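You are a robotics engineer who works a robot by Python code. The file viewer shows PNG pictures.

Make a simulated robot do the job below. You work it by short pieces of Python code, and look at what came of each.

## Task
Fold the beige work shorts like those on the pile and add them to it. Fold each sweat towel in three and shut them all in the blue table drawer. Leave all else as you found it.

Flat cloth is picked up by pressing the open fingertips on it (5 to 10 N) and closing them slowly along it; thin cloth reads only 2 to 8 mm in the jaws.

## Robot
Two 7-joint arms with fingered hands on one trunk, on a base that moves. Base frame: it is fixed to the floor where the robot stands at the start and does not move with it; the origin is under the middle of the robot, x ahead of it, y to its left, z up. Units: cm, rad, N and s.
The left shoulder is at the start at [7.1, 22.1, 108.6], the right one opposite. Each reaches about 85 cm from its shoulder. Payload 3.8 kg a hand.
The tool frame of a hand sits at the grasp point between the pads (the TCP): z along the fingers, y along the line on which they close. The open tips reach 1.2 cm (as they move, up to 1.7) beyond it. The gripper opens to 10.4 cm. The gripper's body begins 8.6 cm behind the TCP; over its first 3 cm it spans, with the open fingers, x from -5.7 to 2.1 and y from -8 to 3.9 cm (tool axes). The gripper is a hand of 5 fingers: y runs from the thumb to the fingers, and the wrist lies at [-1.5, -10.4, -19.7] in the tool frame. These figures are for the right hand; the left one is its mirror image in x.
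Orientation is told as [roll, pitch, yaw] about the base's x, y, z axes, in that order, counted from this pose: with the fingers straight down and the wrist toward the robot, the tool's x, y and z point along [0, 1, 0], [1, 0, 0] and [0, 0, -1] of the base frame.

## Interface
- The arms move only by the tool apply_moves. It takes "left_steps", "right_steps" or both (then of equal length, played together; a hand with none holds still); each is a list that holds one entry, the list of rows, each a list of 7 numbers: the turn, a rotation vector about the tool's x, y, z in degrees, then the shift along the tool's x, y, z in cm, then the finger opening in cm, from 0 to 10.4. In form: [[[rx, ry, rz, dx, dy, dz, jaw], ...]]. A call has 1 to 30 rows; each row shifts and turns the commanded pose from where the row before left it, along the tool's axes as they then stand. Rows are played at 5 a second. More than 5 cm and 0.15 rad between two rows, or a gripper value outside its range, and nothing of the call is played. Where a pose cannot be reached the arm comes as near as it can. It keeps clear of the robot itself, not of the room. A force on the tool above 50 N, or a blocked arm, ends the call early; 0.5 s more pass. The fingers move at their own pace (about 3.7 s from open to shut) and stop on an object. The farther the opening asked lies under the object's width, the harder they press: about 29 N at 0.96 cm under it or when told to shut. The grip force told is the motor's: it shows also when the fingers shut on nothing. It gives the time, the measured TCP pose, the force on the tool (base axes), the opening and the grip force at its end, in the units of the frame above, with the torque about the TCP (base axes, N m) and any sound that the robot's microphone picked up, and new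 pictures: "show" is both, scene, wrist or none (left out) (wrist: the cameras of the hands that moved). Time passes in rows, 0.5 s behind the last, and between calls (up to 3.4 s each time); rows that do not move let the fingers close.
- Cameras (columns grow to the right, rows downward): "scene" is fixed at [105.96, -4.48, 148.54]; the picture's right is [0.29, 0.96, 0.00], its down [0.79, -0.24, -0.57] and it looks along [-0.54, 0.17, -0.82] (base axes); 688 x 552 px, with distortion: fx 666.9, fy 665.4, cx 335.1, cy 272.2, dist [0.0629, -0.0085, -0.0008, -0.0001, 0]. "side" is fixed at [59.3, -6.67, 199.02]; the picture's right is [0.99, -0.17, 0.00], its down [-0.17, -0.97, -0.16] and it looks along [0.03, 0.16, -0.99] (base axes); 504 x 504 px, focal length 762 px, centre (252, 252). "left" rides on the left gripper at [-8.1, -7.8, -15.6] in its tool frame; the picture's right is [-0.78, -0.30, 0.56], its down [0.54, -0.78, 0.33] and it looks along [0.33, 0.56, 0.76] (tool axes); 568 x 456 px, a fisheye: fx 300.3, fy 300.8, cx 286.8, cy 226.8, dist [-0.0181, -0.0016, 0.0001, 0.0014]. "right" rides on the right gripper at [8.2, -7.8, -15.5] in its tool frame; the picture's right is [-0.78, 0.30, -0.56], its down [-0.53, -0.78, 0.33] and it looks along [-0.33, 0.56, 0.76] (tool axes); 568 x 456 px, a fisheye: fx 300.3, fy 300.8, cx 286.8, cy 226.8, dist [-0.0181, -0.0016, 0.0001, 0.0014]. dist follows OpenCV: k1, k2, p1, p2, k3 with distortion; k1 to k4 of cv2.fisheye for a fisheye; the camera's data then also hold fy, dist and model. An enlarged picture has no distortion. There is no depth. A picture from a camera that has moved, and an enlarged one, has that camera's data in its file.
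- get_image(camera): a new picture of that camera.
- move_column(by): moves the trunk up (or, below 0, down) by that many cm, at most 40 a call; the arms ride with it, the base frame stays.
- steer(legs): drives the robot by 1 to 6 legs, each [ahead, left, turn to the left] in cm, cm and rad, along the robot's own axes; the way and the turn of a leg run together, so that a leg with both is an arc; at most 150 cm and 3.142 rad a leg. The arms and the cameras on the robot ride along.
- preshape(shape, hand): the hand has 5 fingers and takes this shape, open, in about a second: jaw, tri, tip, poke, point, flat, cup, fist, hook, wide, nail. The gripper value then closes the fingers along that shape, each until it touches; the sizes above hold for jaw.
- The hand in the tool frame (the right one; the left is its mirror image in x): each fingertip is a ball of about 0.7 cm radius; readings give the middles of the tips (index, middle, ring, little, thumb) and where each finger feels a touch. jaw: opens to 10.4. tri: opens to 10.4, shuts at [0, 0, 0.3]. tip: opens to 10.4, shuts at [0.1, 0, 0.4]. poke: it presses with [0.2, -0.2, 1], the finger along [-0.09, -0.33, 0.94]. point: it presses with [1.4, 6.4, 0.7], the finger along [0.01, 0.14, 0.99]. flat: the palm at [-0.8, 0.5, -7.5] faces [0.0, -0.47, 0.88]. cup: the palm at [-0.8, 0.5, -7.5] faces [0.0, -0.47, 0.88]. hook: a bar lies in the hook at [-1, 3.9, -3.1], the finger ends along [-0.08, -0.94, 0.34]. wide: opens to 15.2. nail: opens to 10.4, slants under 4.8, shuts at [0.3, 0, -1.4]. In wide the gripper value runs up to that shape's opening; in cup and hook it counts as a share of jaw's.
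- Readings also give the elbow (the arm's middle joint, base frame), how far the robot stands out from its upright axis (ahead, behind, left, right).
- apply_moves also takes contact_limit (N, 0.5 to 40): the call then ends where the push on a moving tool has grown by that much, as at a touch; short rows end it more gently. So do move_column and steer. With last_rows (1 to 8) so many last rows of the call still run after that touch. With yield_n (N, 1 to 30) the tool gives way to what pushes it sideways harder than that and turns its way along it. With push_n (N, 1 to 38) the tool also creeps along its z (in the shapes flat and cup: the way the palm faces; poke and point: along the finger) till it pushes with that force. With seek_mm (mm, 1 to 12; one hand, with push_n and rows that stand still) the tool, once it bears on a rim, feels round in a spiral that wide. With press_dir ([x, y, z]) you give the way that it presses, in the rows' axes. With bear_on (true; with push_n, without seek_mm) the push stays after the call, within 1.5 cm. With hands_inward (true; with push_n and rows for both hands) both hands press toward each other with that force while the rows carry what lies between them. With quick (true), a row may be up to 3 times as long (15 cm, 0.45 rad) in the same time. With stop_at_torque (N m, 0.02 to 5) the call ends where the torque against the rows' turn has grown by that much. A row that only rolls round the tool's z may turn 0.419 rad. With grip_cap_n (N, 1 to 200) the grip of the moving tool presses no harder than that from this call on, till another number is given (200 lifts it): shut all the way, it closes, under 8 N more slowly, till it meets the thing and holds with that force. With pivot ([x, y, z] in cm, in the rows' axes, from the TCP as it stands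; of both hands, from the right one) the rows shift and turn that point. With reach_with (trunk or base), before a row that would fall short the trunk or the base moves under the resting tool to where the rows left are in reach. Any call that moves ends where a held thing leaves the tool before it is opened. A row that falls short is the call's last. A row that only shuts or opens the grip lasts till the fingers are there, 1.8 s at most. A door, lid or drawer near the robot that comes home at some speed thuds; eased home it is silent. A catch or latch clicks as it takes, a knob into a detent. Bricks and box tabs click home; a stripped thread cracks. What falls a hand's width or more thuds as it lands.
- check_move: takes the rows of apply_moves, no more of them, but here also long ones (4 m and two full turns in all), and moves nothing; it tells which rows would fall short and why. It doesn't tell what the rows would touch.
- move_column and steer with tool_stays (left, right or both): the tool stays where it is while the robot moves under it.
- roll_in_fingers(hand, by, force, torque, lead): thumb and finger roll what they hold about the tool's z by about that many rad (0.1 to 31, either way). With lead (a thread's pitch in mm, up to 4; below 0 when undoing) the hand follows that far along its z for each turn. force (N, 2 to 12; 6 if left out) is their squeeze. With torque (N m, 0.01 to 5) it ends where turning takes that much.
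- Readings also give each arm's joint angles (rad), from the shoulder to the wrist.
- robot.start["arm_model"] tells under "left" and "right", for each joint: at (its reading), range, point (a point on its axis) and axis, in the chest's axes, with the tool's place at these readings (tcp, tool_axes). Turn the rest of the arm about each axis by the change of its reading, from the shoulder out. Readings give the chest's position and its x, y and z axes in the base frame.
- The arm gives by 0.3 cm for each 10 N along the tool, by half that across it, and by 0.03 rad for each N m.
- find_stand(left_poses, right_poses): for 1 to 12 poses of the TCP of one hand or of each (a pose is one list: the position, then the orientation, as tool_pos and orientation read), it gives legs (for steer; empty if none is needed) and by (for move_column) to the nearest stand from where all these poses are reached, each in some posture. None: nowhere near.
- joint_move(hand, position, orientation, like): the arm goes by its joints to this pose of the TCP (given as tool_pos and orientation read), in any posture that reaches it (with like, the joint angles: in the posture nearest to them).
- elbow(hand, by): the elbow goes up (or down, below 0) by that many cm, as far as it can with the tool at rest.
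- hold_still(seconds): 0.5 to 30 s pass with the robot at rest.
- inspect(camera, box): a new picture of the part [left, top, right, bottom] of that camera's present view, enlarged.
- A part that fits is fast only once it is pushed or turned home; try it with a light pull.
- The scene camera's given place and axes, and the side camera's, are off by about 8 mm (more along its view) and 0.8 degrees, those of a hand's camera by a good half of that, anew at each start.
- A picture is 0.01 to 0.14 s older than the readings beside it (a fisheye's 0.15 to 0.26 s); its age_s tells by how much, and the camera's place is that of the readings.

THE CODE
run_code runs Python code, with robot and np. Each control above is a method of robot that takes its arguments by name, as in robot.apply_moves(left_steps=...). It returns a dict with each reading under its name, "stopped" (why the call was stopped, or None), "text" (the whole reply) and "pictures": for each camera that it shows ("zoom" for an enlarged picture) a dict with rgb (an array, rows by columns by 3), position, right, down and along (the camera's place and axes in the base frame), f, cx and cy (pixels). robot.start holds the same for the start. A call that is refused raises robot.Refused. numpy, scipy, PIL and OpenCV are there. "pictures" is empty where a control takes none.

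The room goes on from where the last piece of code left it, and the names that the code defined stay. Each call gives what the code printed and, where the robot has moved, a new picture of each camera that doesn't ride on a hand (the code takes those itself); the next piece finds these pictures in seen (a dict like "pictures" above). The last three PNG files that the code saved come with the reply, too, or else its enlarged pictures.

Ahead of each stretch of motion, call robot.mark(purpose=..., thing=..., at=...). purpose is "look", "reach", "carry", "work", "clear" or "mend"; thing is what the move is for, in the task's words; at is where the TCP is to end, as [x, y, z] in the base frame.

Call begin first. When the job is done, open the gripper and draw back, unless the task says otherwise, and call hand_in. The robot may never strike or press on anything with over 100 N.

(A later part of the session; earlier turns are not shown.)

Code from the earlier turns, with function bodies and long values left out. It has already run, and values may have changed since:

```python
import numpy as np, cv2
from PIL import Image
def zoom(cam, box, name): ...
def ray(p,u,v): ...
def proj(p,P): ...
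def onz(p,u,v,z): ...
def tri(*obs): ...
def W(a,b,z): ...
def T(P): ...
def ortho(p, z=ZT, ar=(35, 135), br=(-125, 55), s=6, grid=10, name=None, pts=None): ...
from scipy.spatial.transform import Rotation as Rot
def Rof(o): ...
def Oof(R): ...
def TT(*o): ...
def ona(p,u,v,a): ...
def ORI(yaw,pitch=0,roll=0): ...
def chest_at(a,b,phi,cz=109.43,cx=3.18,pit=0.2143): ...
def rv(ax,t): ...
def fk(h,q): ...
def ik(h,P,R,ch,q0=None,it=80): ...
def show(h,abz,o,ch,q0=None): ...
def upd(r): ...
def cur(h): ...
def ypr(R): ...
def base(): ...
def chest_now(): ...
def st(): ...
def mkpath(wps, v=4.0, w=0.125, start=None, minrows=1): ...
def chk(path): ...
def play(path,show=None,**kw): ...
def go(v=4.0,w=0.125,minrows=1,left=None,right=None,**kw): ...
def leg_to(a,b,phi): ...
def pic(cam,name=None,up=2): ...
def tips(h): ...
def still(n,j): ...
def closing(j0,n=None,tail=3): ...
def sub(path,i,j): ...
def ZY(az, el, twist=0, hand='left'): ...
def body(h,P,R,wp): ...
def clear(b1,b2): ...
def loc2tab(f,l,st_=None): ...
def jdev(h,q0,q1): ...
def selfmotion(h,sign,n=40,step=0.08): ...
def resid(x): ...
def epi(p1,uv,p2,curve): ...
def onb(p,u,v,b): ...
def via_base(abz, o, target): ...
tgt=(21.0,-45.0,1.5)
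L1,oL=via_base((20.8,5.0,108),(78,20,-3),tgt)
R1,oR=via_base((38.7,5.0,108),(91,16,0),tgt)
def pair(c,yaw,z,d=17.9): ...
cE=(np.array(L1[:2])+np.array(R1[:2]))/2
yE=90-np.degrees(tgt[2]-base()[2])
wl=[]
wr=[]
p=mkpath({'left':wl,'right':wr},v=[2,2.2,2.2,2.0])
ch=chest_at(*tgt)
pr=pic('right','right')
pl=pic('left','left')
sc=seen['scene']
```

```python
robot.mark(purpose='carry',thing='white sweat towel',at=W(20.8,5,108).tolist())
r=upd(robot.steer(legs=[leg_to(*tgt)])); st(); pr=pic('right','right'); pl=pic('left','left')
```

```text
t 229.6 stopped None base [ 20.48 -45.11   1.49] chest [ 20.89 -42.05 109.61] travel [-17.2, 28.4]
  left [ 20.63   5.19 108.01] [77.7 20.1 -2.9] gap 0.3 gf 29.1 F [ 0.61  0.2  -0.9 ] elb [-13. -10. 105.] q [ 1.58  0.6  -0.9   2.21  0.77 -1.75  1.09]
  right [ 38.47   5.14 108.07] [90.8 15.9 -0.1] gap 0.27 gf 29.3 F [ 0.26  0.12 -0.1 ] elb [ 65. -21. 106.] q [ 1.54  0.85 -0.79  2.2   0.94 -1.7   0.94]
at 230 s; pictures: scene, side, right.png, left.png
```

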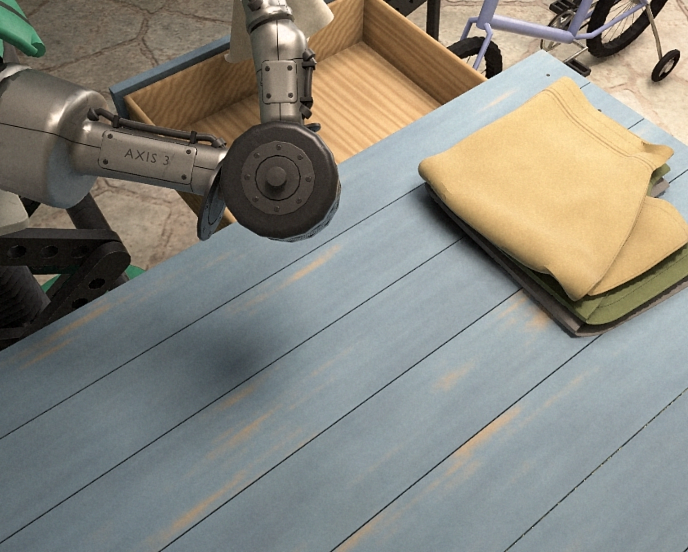

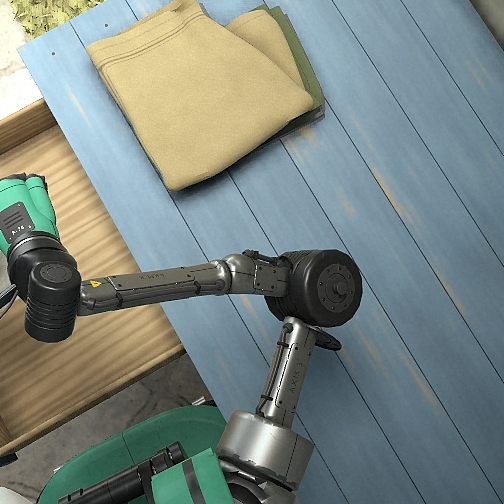

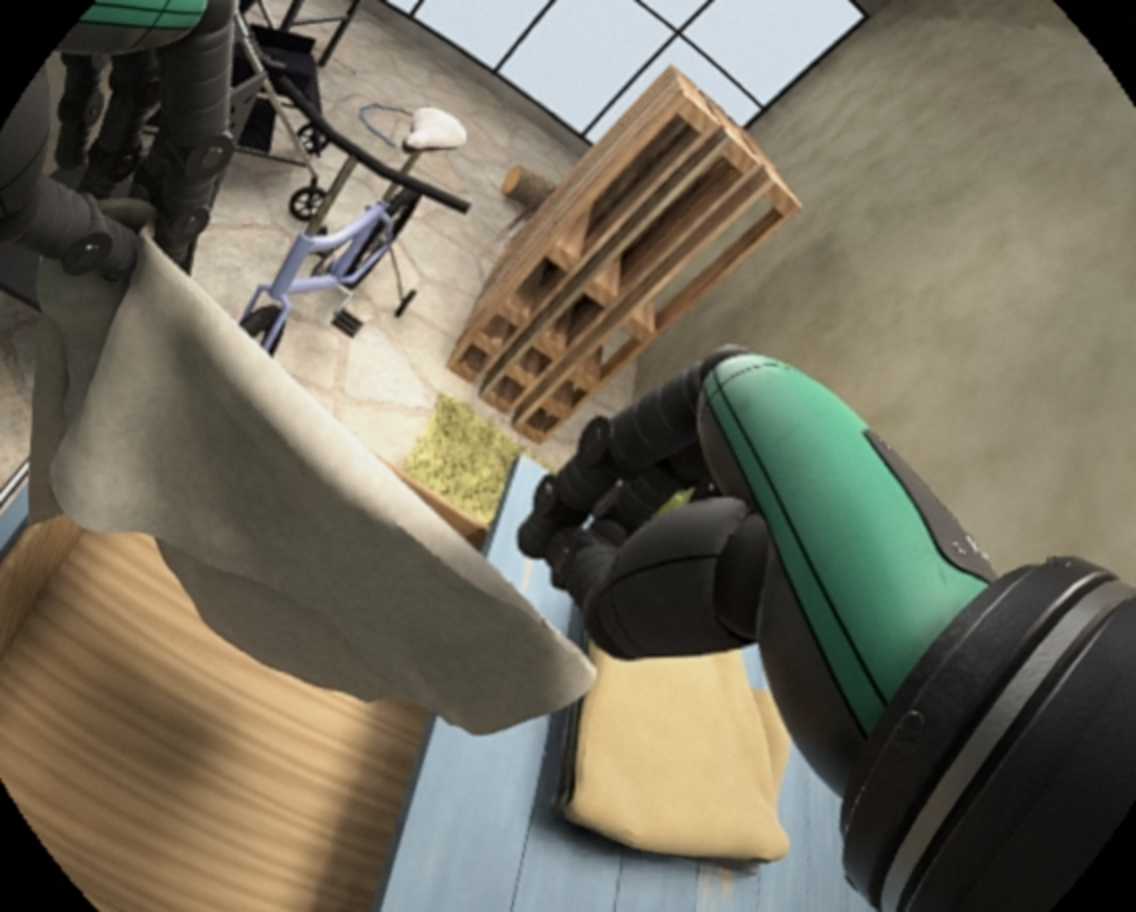

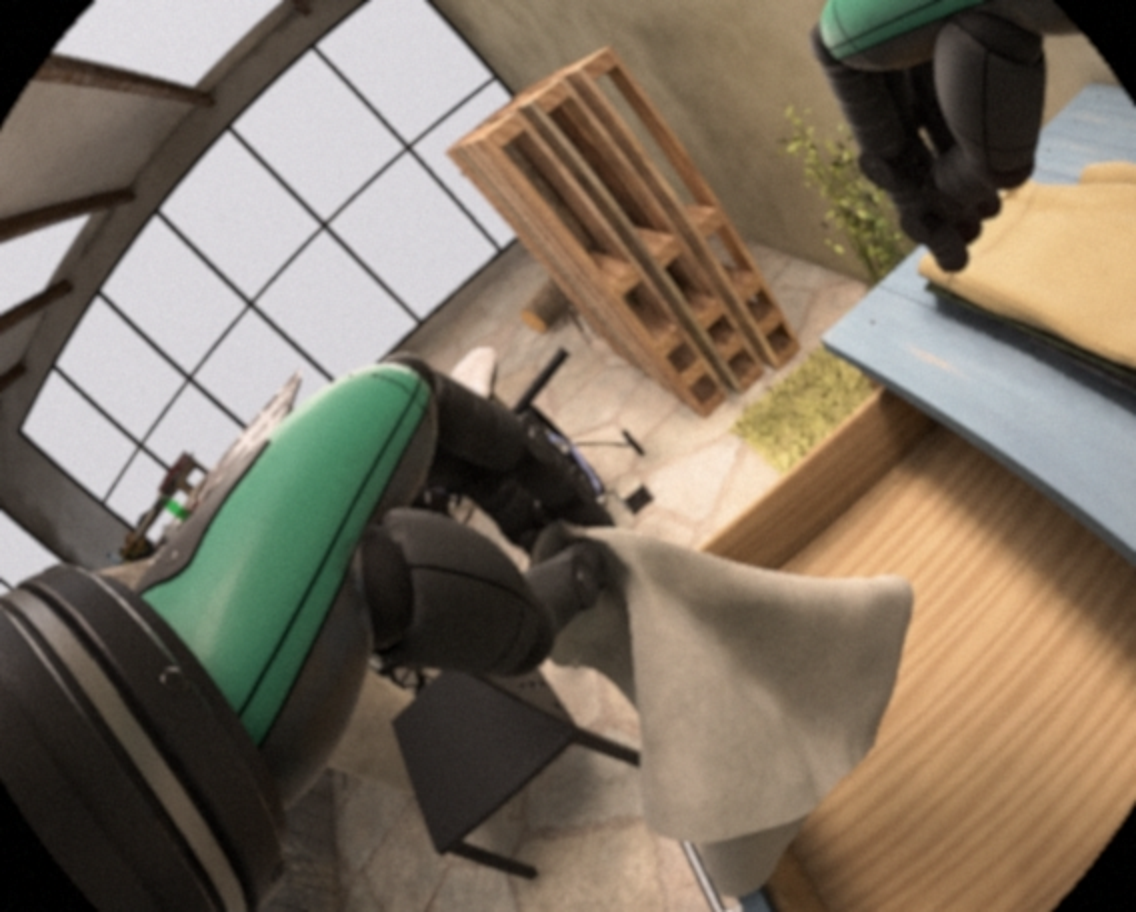

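```python
print(r['text'][:1500])
pr=pic('right','right'); pl=pic('left','left'); sc=pic('scene','scene')
```

```text
time_s: 229.6
left_tool_pos: [17.55, 12.02, 108.01]
left_orientation: [-0.051, -0.351, 1.71]
left_ft_force: [0.5, 0.4, -0.9]
left_ft_torque: [0.03, 0.01, 0.04]
left_finger_gap: 0.3
left_finger_force: 29.1
left_shape: jaw
left_fingertips: [[-0.84, 1.4, 0.48], [0.98, 1.04, 0.5], [2.81, 0.46, 0.04], [4.34, 0.61, -1.08], [-0.18, 0.18, -0.08]]
left_joint angles: [1.578, 0.595, -0.902, 2.208, 0.768, -1.749, 1.094]
left_elbow: [-8.99, -13.99, 105.39]
right_tool_pos: [34.3, 18.16, 108.07]
right_orientation: [-0.002, -0.277, 1.939]
right_ft_force: [0.2, 0.2, -0.1]
right_ft_torque: [-0.03, 0.08, 0.07]
right_finger_gap: 0.27
right_finger_force: 29.3
right_shape: jaw
right_fingertips: [[0.89, 0.13, 0.1], [-1.22, 1.17, 0.33], [-2.68, 0.48, -0.01], [-4.26, 0.73, -1.13], [0.13, 1.0, -0.42]]
right_joint angles: [1.543, 0.853, -0.792, 2.201, 0.939, -1.696, 0.941]
right_elbow: [68.6, 3.09, 105.9]
trunk travel left (down, up): [-17.2, 28.4]
robot x, y, heading: [34.85, -35.21, 1.842]
stands out: [56.0, 36.0, 43.0, 50.0]
chest position: [34.17, -32.2, 109.61]
chest axes: [[-0.2656, 0.9408, -0.2104], [-0.9624, -0.2717, -0.0001], [-0.0573, 0.2025, 0.9776]]
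at 235 s; pictures: right.png, left.png, scene.png
```

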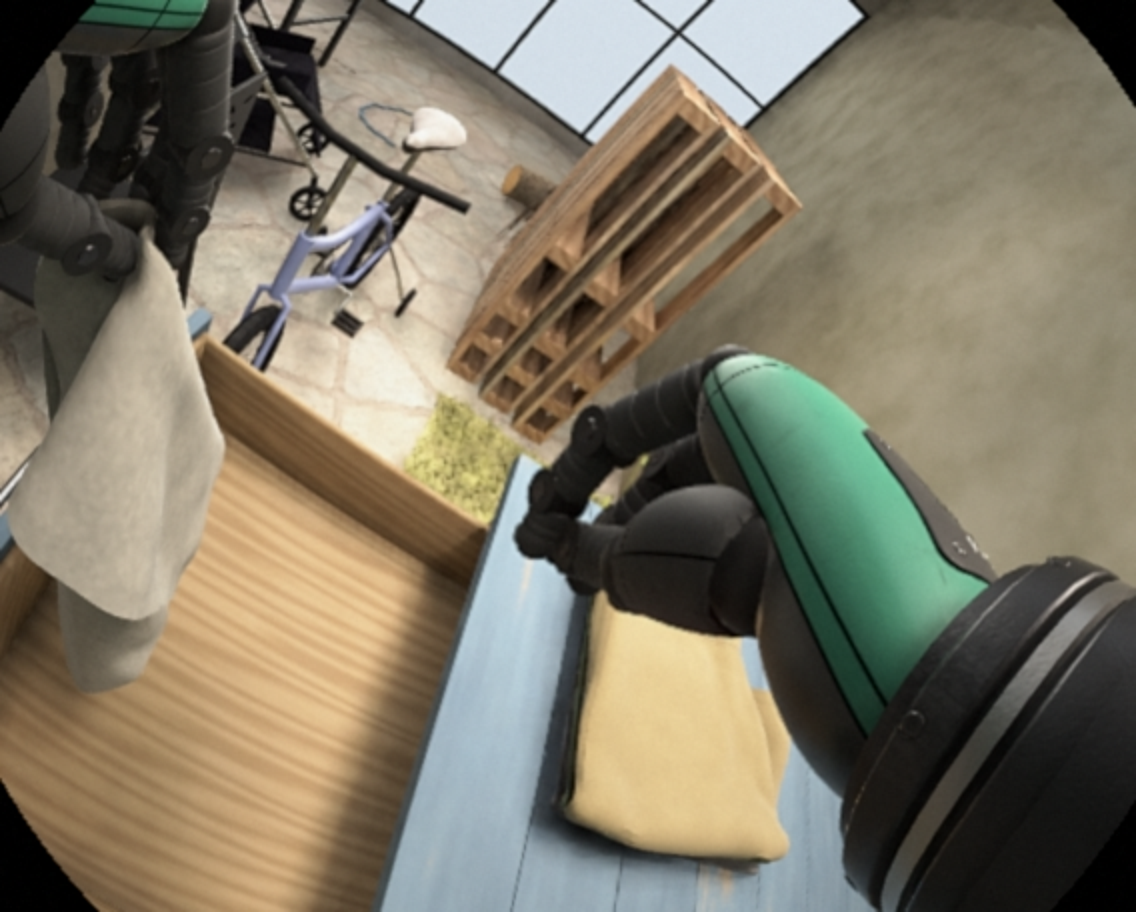

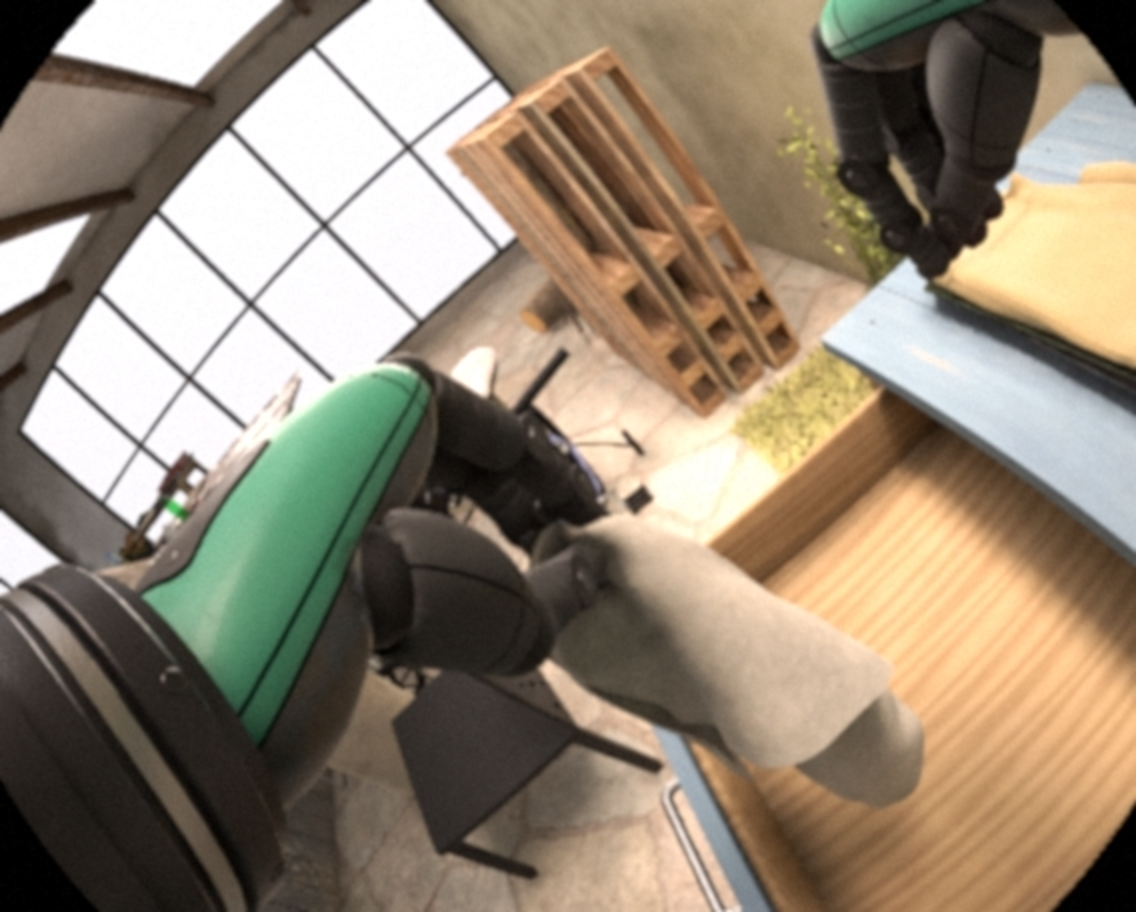

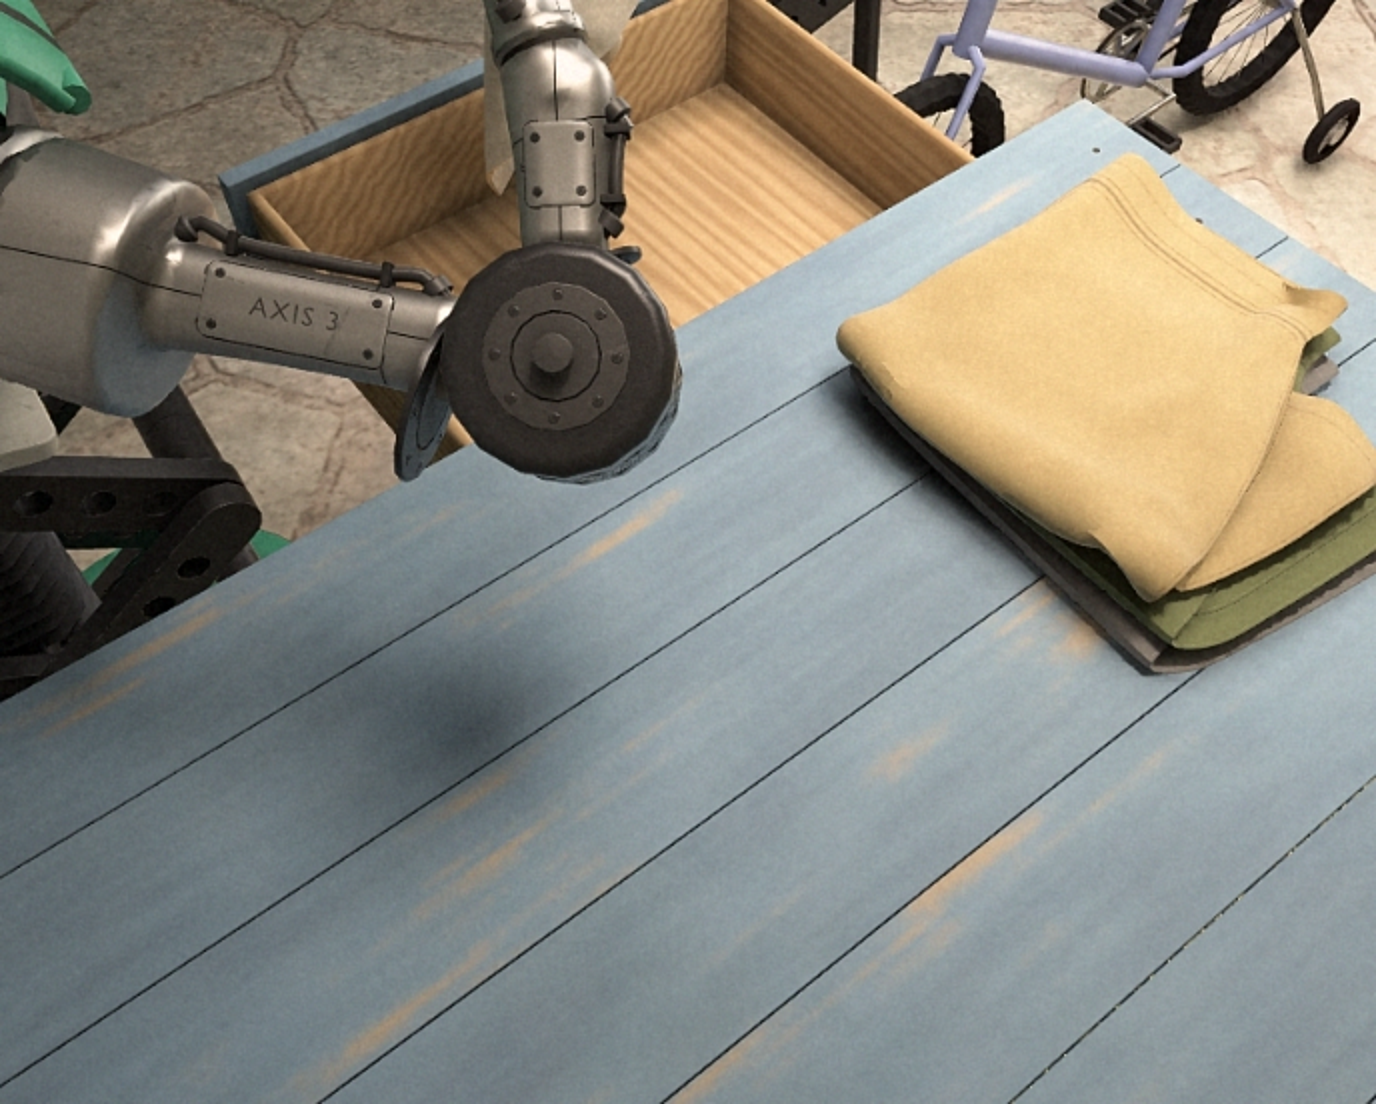

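```python
z1=zoom('right',[0,80,200,360],'z1'); z2=zoom('left',[250,230,490,420],'z2'); z3=zoom('scene',[220,0,360,110],'z3')
print(z1['rgb'].shape,z2['rgb'].shape,z3['rgb'].shape)
for k,z in (('z1',z1),('z2',z2)):
    im=Image.fromarray(z['rgb']); im.resize((im.width*2,im.height*2),Image.BICUBIC).save(k+'.png')
```

```text
(568, 568, 3) (568, 568, 3) (548, 688, 3)
at 239 s; pictures: z3.png, z1.png, z2.png
```

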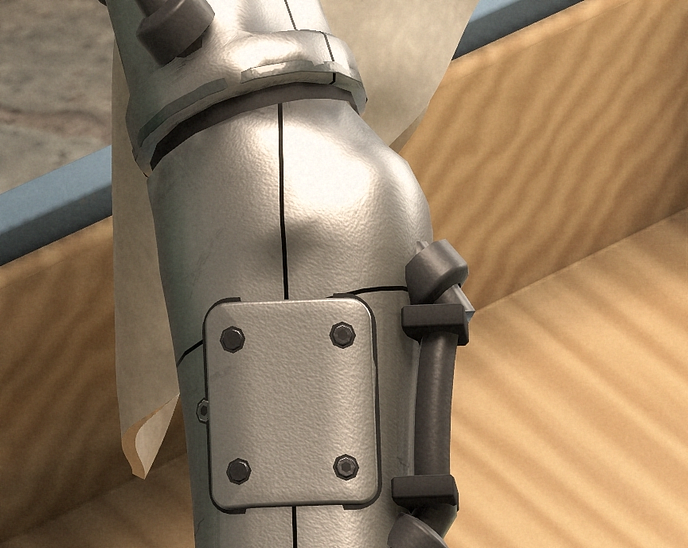

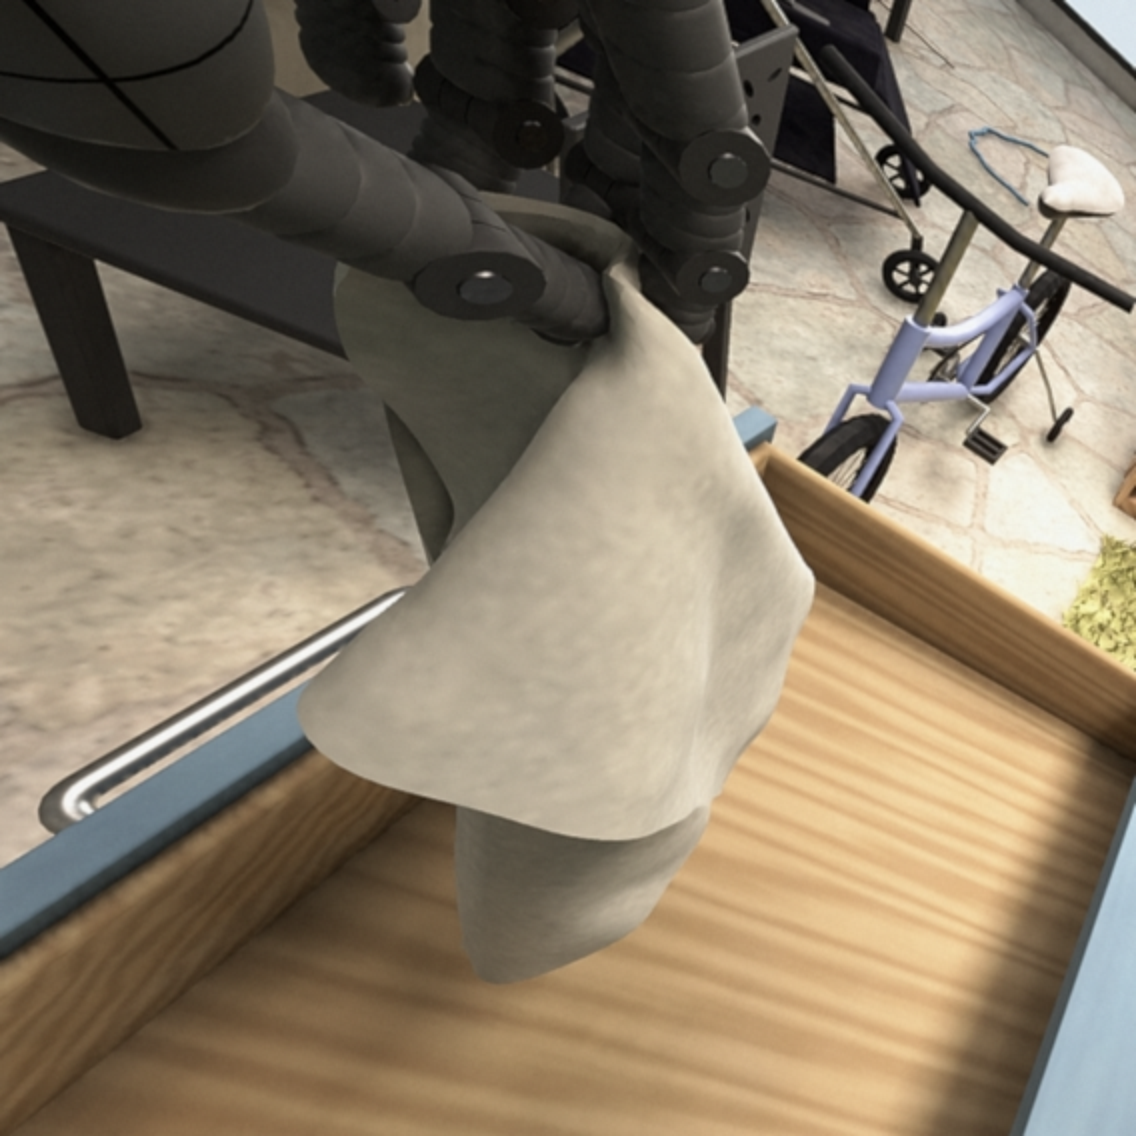

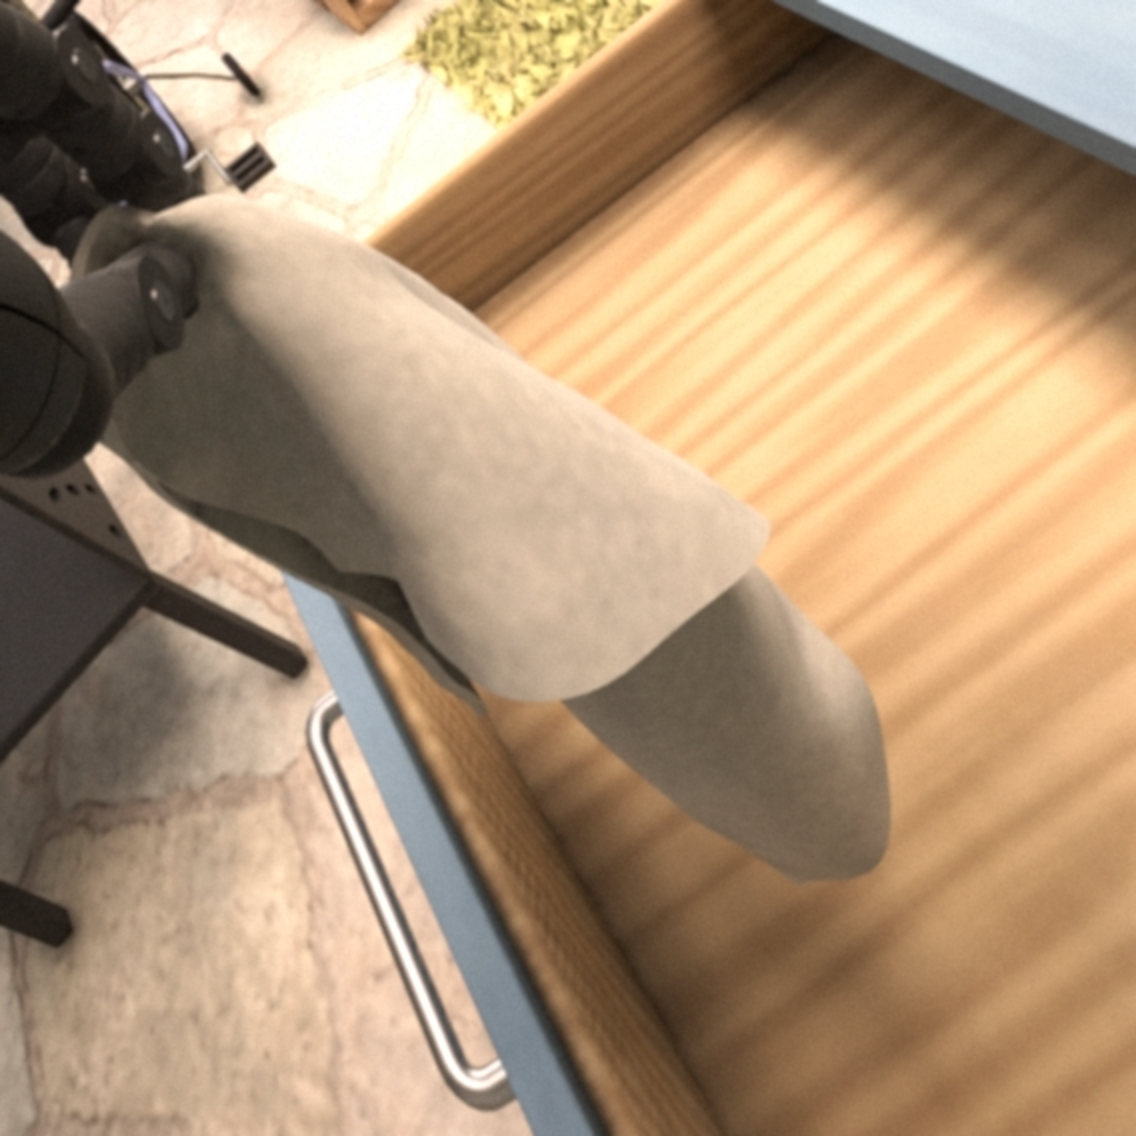

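```python
PL=T(cur('left')[0])
hem1=np.array([(300,710),(315,745),(350,772),(410,792),(460,806),(520,823),(580,836),(640,838),(680,822),(710,800),(745,750),(775,710),(795,640),(815,585)])/2
hem2=np.array([(335,570),(395,578),(410,610),(440,655),(480,688),(530,701),(570,697),(610,682),(660,645),(710,600),(752,568),(770,530)])/2
from scipy.interpolate import interp1d
def dens(h,n=200):
    s=np.r_[0,np.cumsum(np.linalg.norm(np.diff(h,axis=0),axis=1))]; return interp1d(s,h,axis=0)(np.linspace(0,s[-1],n))
def match(pa,pts,pb,curve,P0=None):
    cv=dens(curve)
    for u in pts:
        e=[];X=[]
        for w in cv:
            x,er=TT((pa,*u),(pb,*w)); e.append(er[0]); X.append(x)
        e=np.array(e); idx=[i for i in range(len(e)) if e[i]<0.25 and (i==0 or e[i]<e[i-1]) and (i==len(e)-1 or e[i]<=e[i+1])]
        print(u*2,[(np.round(cv[i]*2).tolist(),np.round(X[i],1).tolist(),round(float(np.linalg.norm(X[i]-P0)),1)) for i in idx])
match(z1,hem1,z2,hem2,PL)
print('low',TT((z1,490/2,980/2),(z2,805/2,880/2)),TT((z1,490/2,980/2),(z3,140,478)),TT((z2,805/2,880/2),(z3,140,478)))
```

```text
[300. 710.] [([503.0, 694.0], [20.6, -0.3, 98.4], 11.0)]
[315. 745.] [([547.0, 699.0], [21.3, -0.7, 98.3], 11.4)]
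[350. 772.] [([588.0, 690.0], [22.0, -0.9, 98.0], 11.8)]
[410. 792.] [([623.0, 673.0], [22.6, -0.5, 96.6], 12.9)]
[460. 806.] [([652.0, 651.0], [23.3, -0.2, 95.8], 13.6), ([764.0, 543.0], [25.9, -2.8, 104.7], 10.1), ([768.0, 535.0], [26.0, -2.8, 105.0], 10.1)]
[520. 823.] [([678.0, 629.0], [23.9, 0.7, 93.4], 15.6), ([690.0, 618.0], [24.3, 0.2, 95.1], 14.4), ([695.0, 614.0], [24.5, 0.0, 95.6], 14.0), ([753.0, 566.0], [25.8, -1.6, 100.8], 11.1), ([758.0, 555.0], [25.9, -1.7, 101.5], 10.9), ([763.0, 545.0], [26.1, -1.9, 102.0], 10.7), ([768.0, 535.0], [26.2, -2.0, 102.6], 10.6)]
[580. 836.] [([725.0, 589.0], [25.3, 0.8, 93.5], 15.8), ([754.0, 563.0], [26.0, -0.3, 97.0], 13.4), ([759.0, 553.0], [26.2, -0.5, 97.9], 12.9), ([764.0, 543.0], [26.3, -0.7, 98.7], 12.4), ([770.0, 530.0], [26.5, -1.0, 99.7], 11.9)]
[640. 838.] [([723.0, 590.0], [25.3, 3.9, 85.0], 23.5), ([754.0, 563.0], [26.2, 1.9, 91.2], 18.0), ([757.0, 558.0], [26.3, 1.7, 91.9], 17.4), ([762.0, 548.0], [26.5, 1.3, 93.2], 16.4), ([765.0, 540.0], [26.6, 1.1, 94.1], 15.7), ([769.0, 533.0], [26.8, 0.8, 94.9], 15.1)]
[680. 822.] [([659.0, 646.0], [19.3, 22.7, 31.0], 78.9)]
[710. 800.] [([591.0, 689.0], [63.8, -110.7, 407.5], 324.0)]
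[745. 750.] [([492.0, 691.0], [38.0, -33.1, 181.6], 84.7)]
[775. 710.] [([438.0, 652.0], [36.7, -30.7, 169.1], 72.7)]
[795. 640.] [([360.0, 573.0], [39.3, -37.9, 172.7], 80.0)]
[815. 585.] []
low (array([19.91,  3.09, 54.87]), [0.3, 0.3]) (array([23.25, -0.69, 76.21]), [0.44, 0.44]) (array([21.38, -0.26, 74.56]), [0.06, 0.06])
at 239 s; pictures: none, as the robot has not moved
```

```python
ch=chest_now()
def showR(h,abz,R,ch=None,q0=None):
    ch=ch or chest_now()
    q,err,wp=ik(h,W(*abz),R,ch,q0)
    print(h,abz,'err %.2f'%err,q.round(2),'elbow',T(wp[3]).round(0),'wrist',T(wp[5]).round(0),'ext %.1f'%np.linalg.norm(wp[5]-wp[1]))
    return q
showR('left',(26,16,136),ORI(78,48,0))
for az in (110,130,150,170):
    showR('right',(38,8,106),ZY(az,10,0,'right')); showR('right',(27,11,105),ZY(az,10,0,'right'))
p=mkpath({'left':[((22.5,9,121),(78,33,-1),0),((26,16,136),(78,48,0),0)],'right':[((40,6,107),Rot.from_matrix([ORI(91,16,0),ZY(140,5,0,'right')]).mean().as_matrix(),3),((38,7,106),ZY(140,5,0,'right'),4.2)]},v=2.5)
print(chk(p))
```

```text
left (26, 16, 136) err 0.01 [ 1.97  0.15 -0.75  1.47  0.4  -1.49  0.7 ] elbow [ -1.  -8. 116.] wrist [ 20.  -5. 141.] ext 50.0
right (38, 8, 106) err 0.00 [ 0.26  0.12 -0.43  2.38 -0.86 -0.93  2.34] elbow [ 46. -36.  80.] wrist [ 35. -14. 101.] ext 28.7
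right (27, 11, 105) err 0.00 [ 0.52  0.06 -0.76  2.09 -1.09 -1.17  2.56] elbow [ 44. -29.  82.] wrist [ 24. -11. 100.] ext 36.3
right (38, 8, 106) err 0.01 [ 0.19  0.18 -0.16  2.42 -0.1  -0.67  1.92] elbow [ 48. -38.  80.] wrist [ 42. -13. 101.] ext 27.6
right (27, 11, 105) err 0.00 [ 0.33  0.02 -0.49  2.22 -0.58 -0.71  2.16] elbow [ 43. -34.  80.] wrist [ 31. -10. 100.] ext 33.0
right (38, 8, 106) err 0.02 [ 0.25  0.39  0.01  2.3   0.78 -0.57  1.48] elbow [ 55. -37.  82.] wrist [ 49. -11. 101.] ext 30.9
right (27, 11, 105) err 0.00 [ 0.38  0.16 -0.31  2.19  0.29 -0.58  1.66] elbow [ 48. -33.  81.] wrist [ 38.  -8. 100.] ext 33.8
right (38, 8, 106) err 0.02 [ 0.39  0.45  0.07  2.06  1.55 -0.76  0.92] elbow [ 57. -33.  84.] wrist [ 55.  -6. 101.] ext 37.1
right (27, 11, 105) err 0.01 [ 0.51  0.3  -0.23  2.01  1.18 -0.62  1.09] elbow [ 52. -29.  83.] wrist [ 44.  -3. 100.] ext 38.3
(14, 'every row is in reach\nleft fingertips at the last pose, as now bent (base frame): [[19.5, 25.4, 136.7], [17.7, 25.0, 136.5], [16.0, 23.9, 136.3], [14.6, 22.9, 137.3], [19.0, 24.0, 136.2]]\nright fingertips at the last pose, as now bent (base frame): [[33.4, 20.2, 107.1], [33.1, 20.1, 104.7], [33.1, 20.1, 103.3], [34.2, 19.9, 101.7], [33.4, 20.4, 105.9]]')
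at 239 s; pictures: scene, side
```

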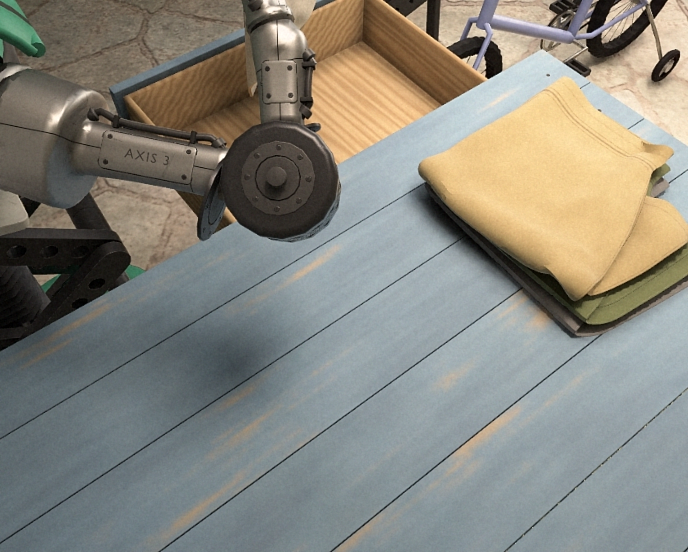

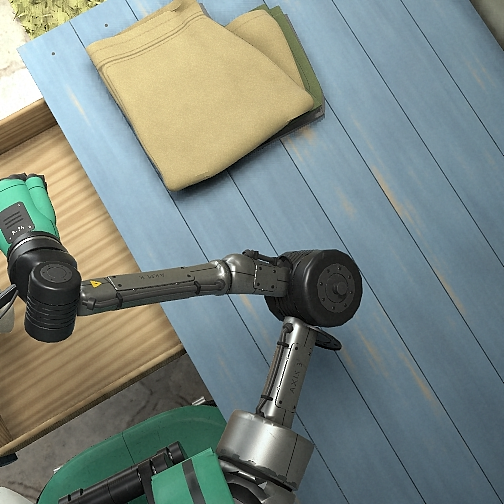

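```python
robot.mark(purpose='mend',thing='white sweat towel',at=W(38,7,118).tolist())
r=upd(robot.move_column(by=12)); st()
p=mkpath({'left':[((22.5,9,133),(78,33,-1),0),((26,16,148),(78,48,0),0)],'right':[((40,6,119),Rot.from_matrix([ORI(91,16,0),ZY(140,5,0,'right')]).mean().as_matrix(),3),((39,7,118),ZY(140,5,0,'right'),4.2)]},v=2.3,w=0.11)
n,t=chk(p); print(n,t[:100])
if t.startswith('every'):
    r=play(p); robot.hold_still(seconds=1); st(); pr=pic('right','right'); pl=pic('left','left')
```

```text
t 241.4 stopped None base [ 20.48 -45.11   1.49] chest [ 20.58 -45.99 122.03] travel [-29.2, 16.4]
  left [ 20.62   5.27 119.92] [77.6 20.4 -2.6] gap 0.3 gf 28.7 F [ 0.29  0.21 -0.7 ] elb [ -9. -14. 112.] q [ 1.21  0.41 -0.71  2.1   0.53 -1.78  0.84]
  right [ 38.5    5.16 119.9 ] [90.9 15.8 -0.4] gap 0.0 gf 2.8 F [ 0.42  0.27 -0.1 ] elb [ 61. -22. 114.] q [ 1.21  0.66 -0.62  2.08  0.73 -1.75  0.75]
16 every row is in reach
left fingertips at the last pose, as now bent (base frame): [[19.4, 25.5, 148.
t 245.5 stopped None base [ 20.48 -45.11   1.49] chest [ 20.6  -46.01 122.06] travel [-29.2, 16.4]
  left [ 25.97  16.07 148.03] [78.2 47.7 -0.3] gap 0.27 gf 29.0 F [ 0.7   0.17 -1.2 ] elb [ -1. -12. 129.] q [ 1.84  0.15 -0.8   1.35  0.41 -1.37  0.7 ]
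  right [ 39.02   6.93 118.08] [50.  -0.3 95.2] gap 4.16 gf 0.2 F [ 0.13  1.23 -0.6 ] elb [ 49. -39.  94.] q [ 0.17  0.2  -0.    2.29  0.46 -0.73  1.51]
at 247 s; pictures: scene, side, right.png, left.png
```

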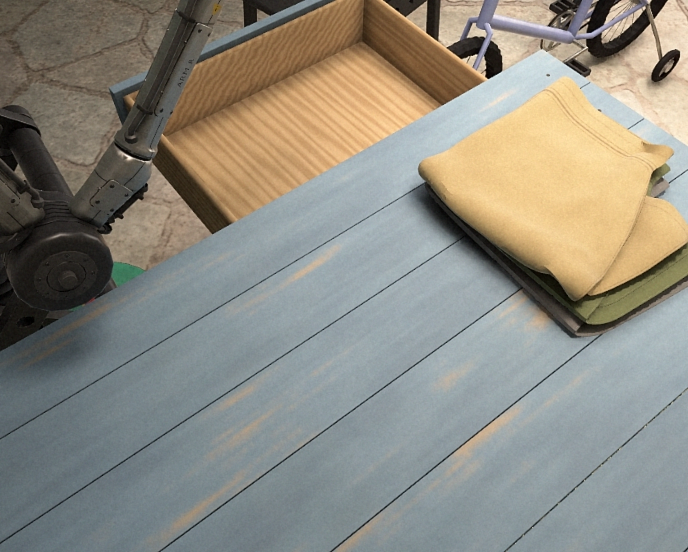

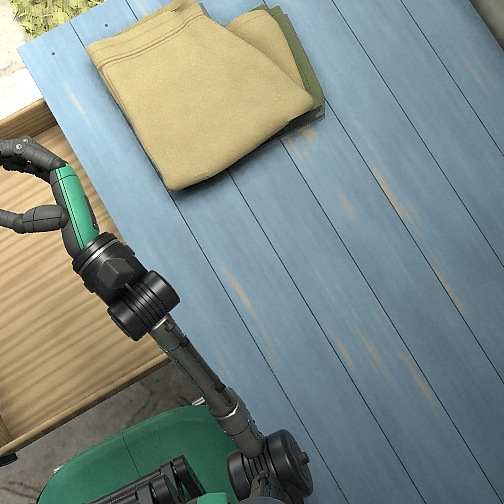

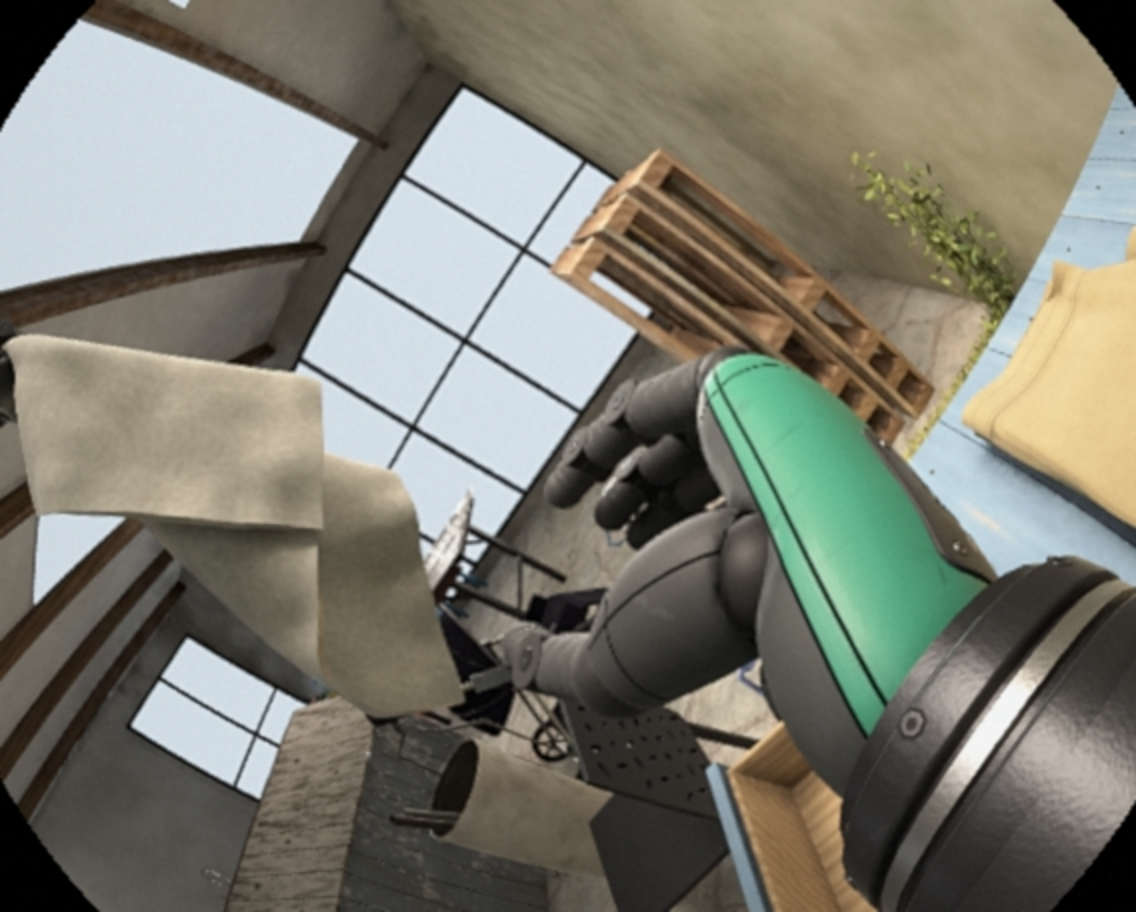

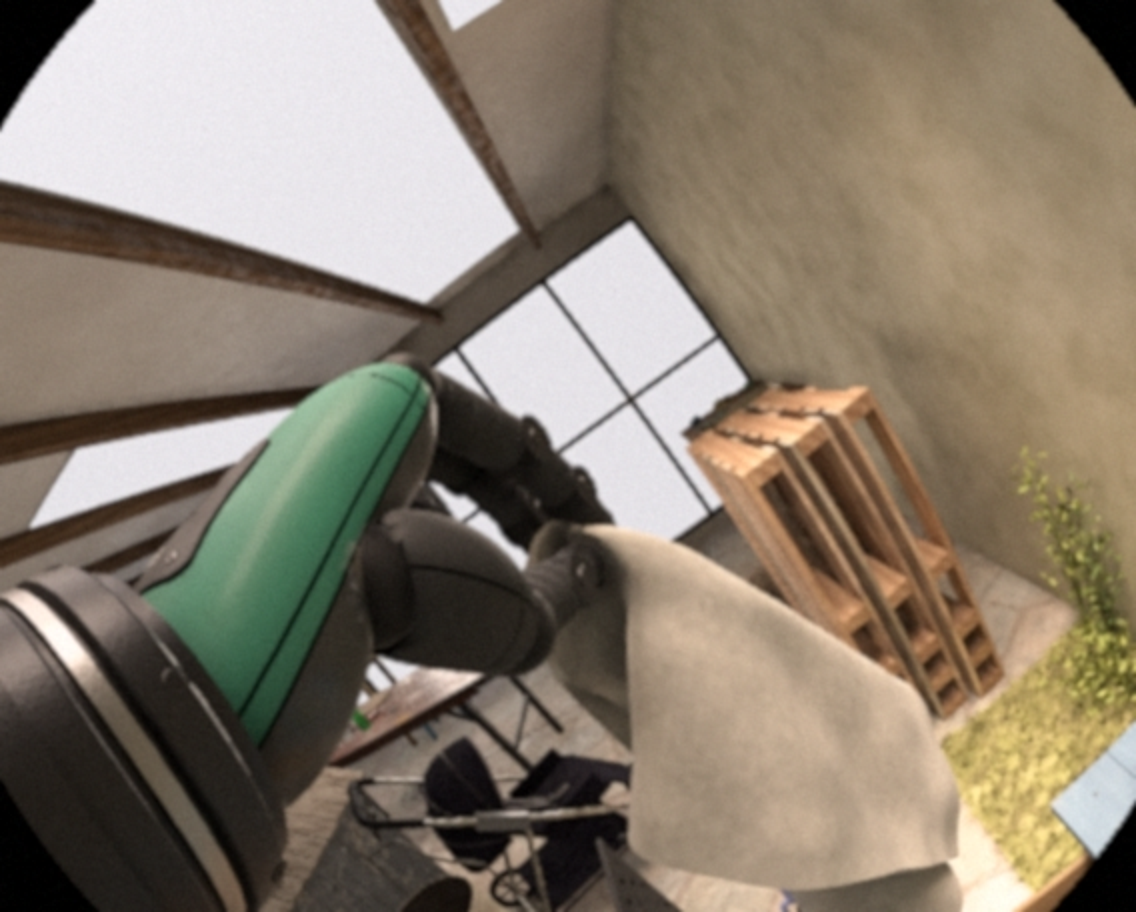

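```python
z1=zoom('right',[0,130,260,400],'z1'); z2=zoom('left',[290,230,540,456],'z2')
for k,z in (('z1',z1),('z2',z2)):
    im=Image.fromarray(z['rgb']); im.resize((im.width*2,im.height*2),Image.BICUBIC).save(k+'.png')
def upright(p,look,f=700,size=(900,1100),name='u'):
    o=np.array(p['position'],float); al=W(*look)-o; al/=np.linalg.norm(al)
    rt=np.cross(al,[0,0,1.]); rt/=np.linalg.norm(rt); dn=np.cross(al,rt)
    U,V=np.meshgrid(np.arange(size[0])-size[0]/2,np.arange(size[1])-size[1]/2)
    P=o+al*30+30*(U[...,None]*rt+V[...,None]*dn)/f
    uv=proj(p,P).astype(np.float32)
    im=cv2.remap(np.ascontiguousarray(p['rgb']),uv[...,0],uv[...,1],cv2.INTER_CUBIC)
    Image.fromarray(im).save(name+'.png')
    return dict(rgb=im,position=o,right=rt,down=dn,along=al,f=f,cx=size[0]/2,cy=size[1]/2)
pr=pic('right'); u1=upright(pr,(27,15,130),f=800,name='u1')
print(T(pr['position']),T(pl['position']))
```

```text
[ 46.46  -9.47 124.89] [ 30.39  -2.   152.83]
at 250 s; pictures: z1.png, z2.png, u1.png
```

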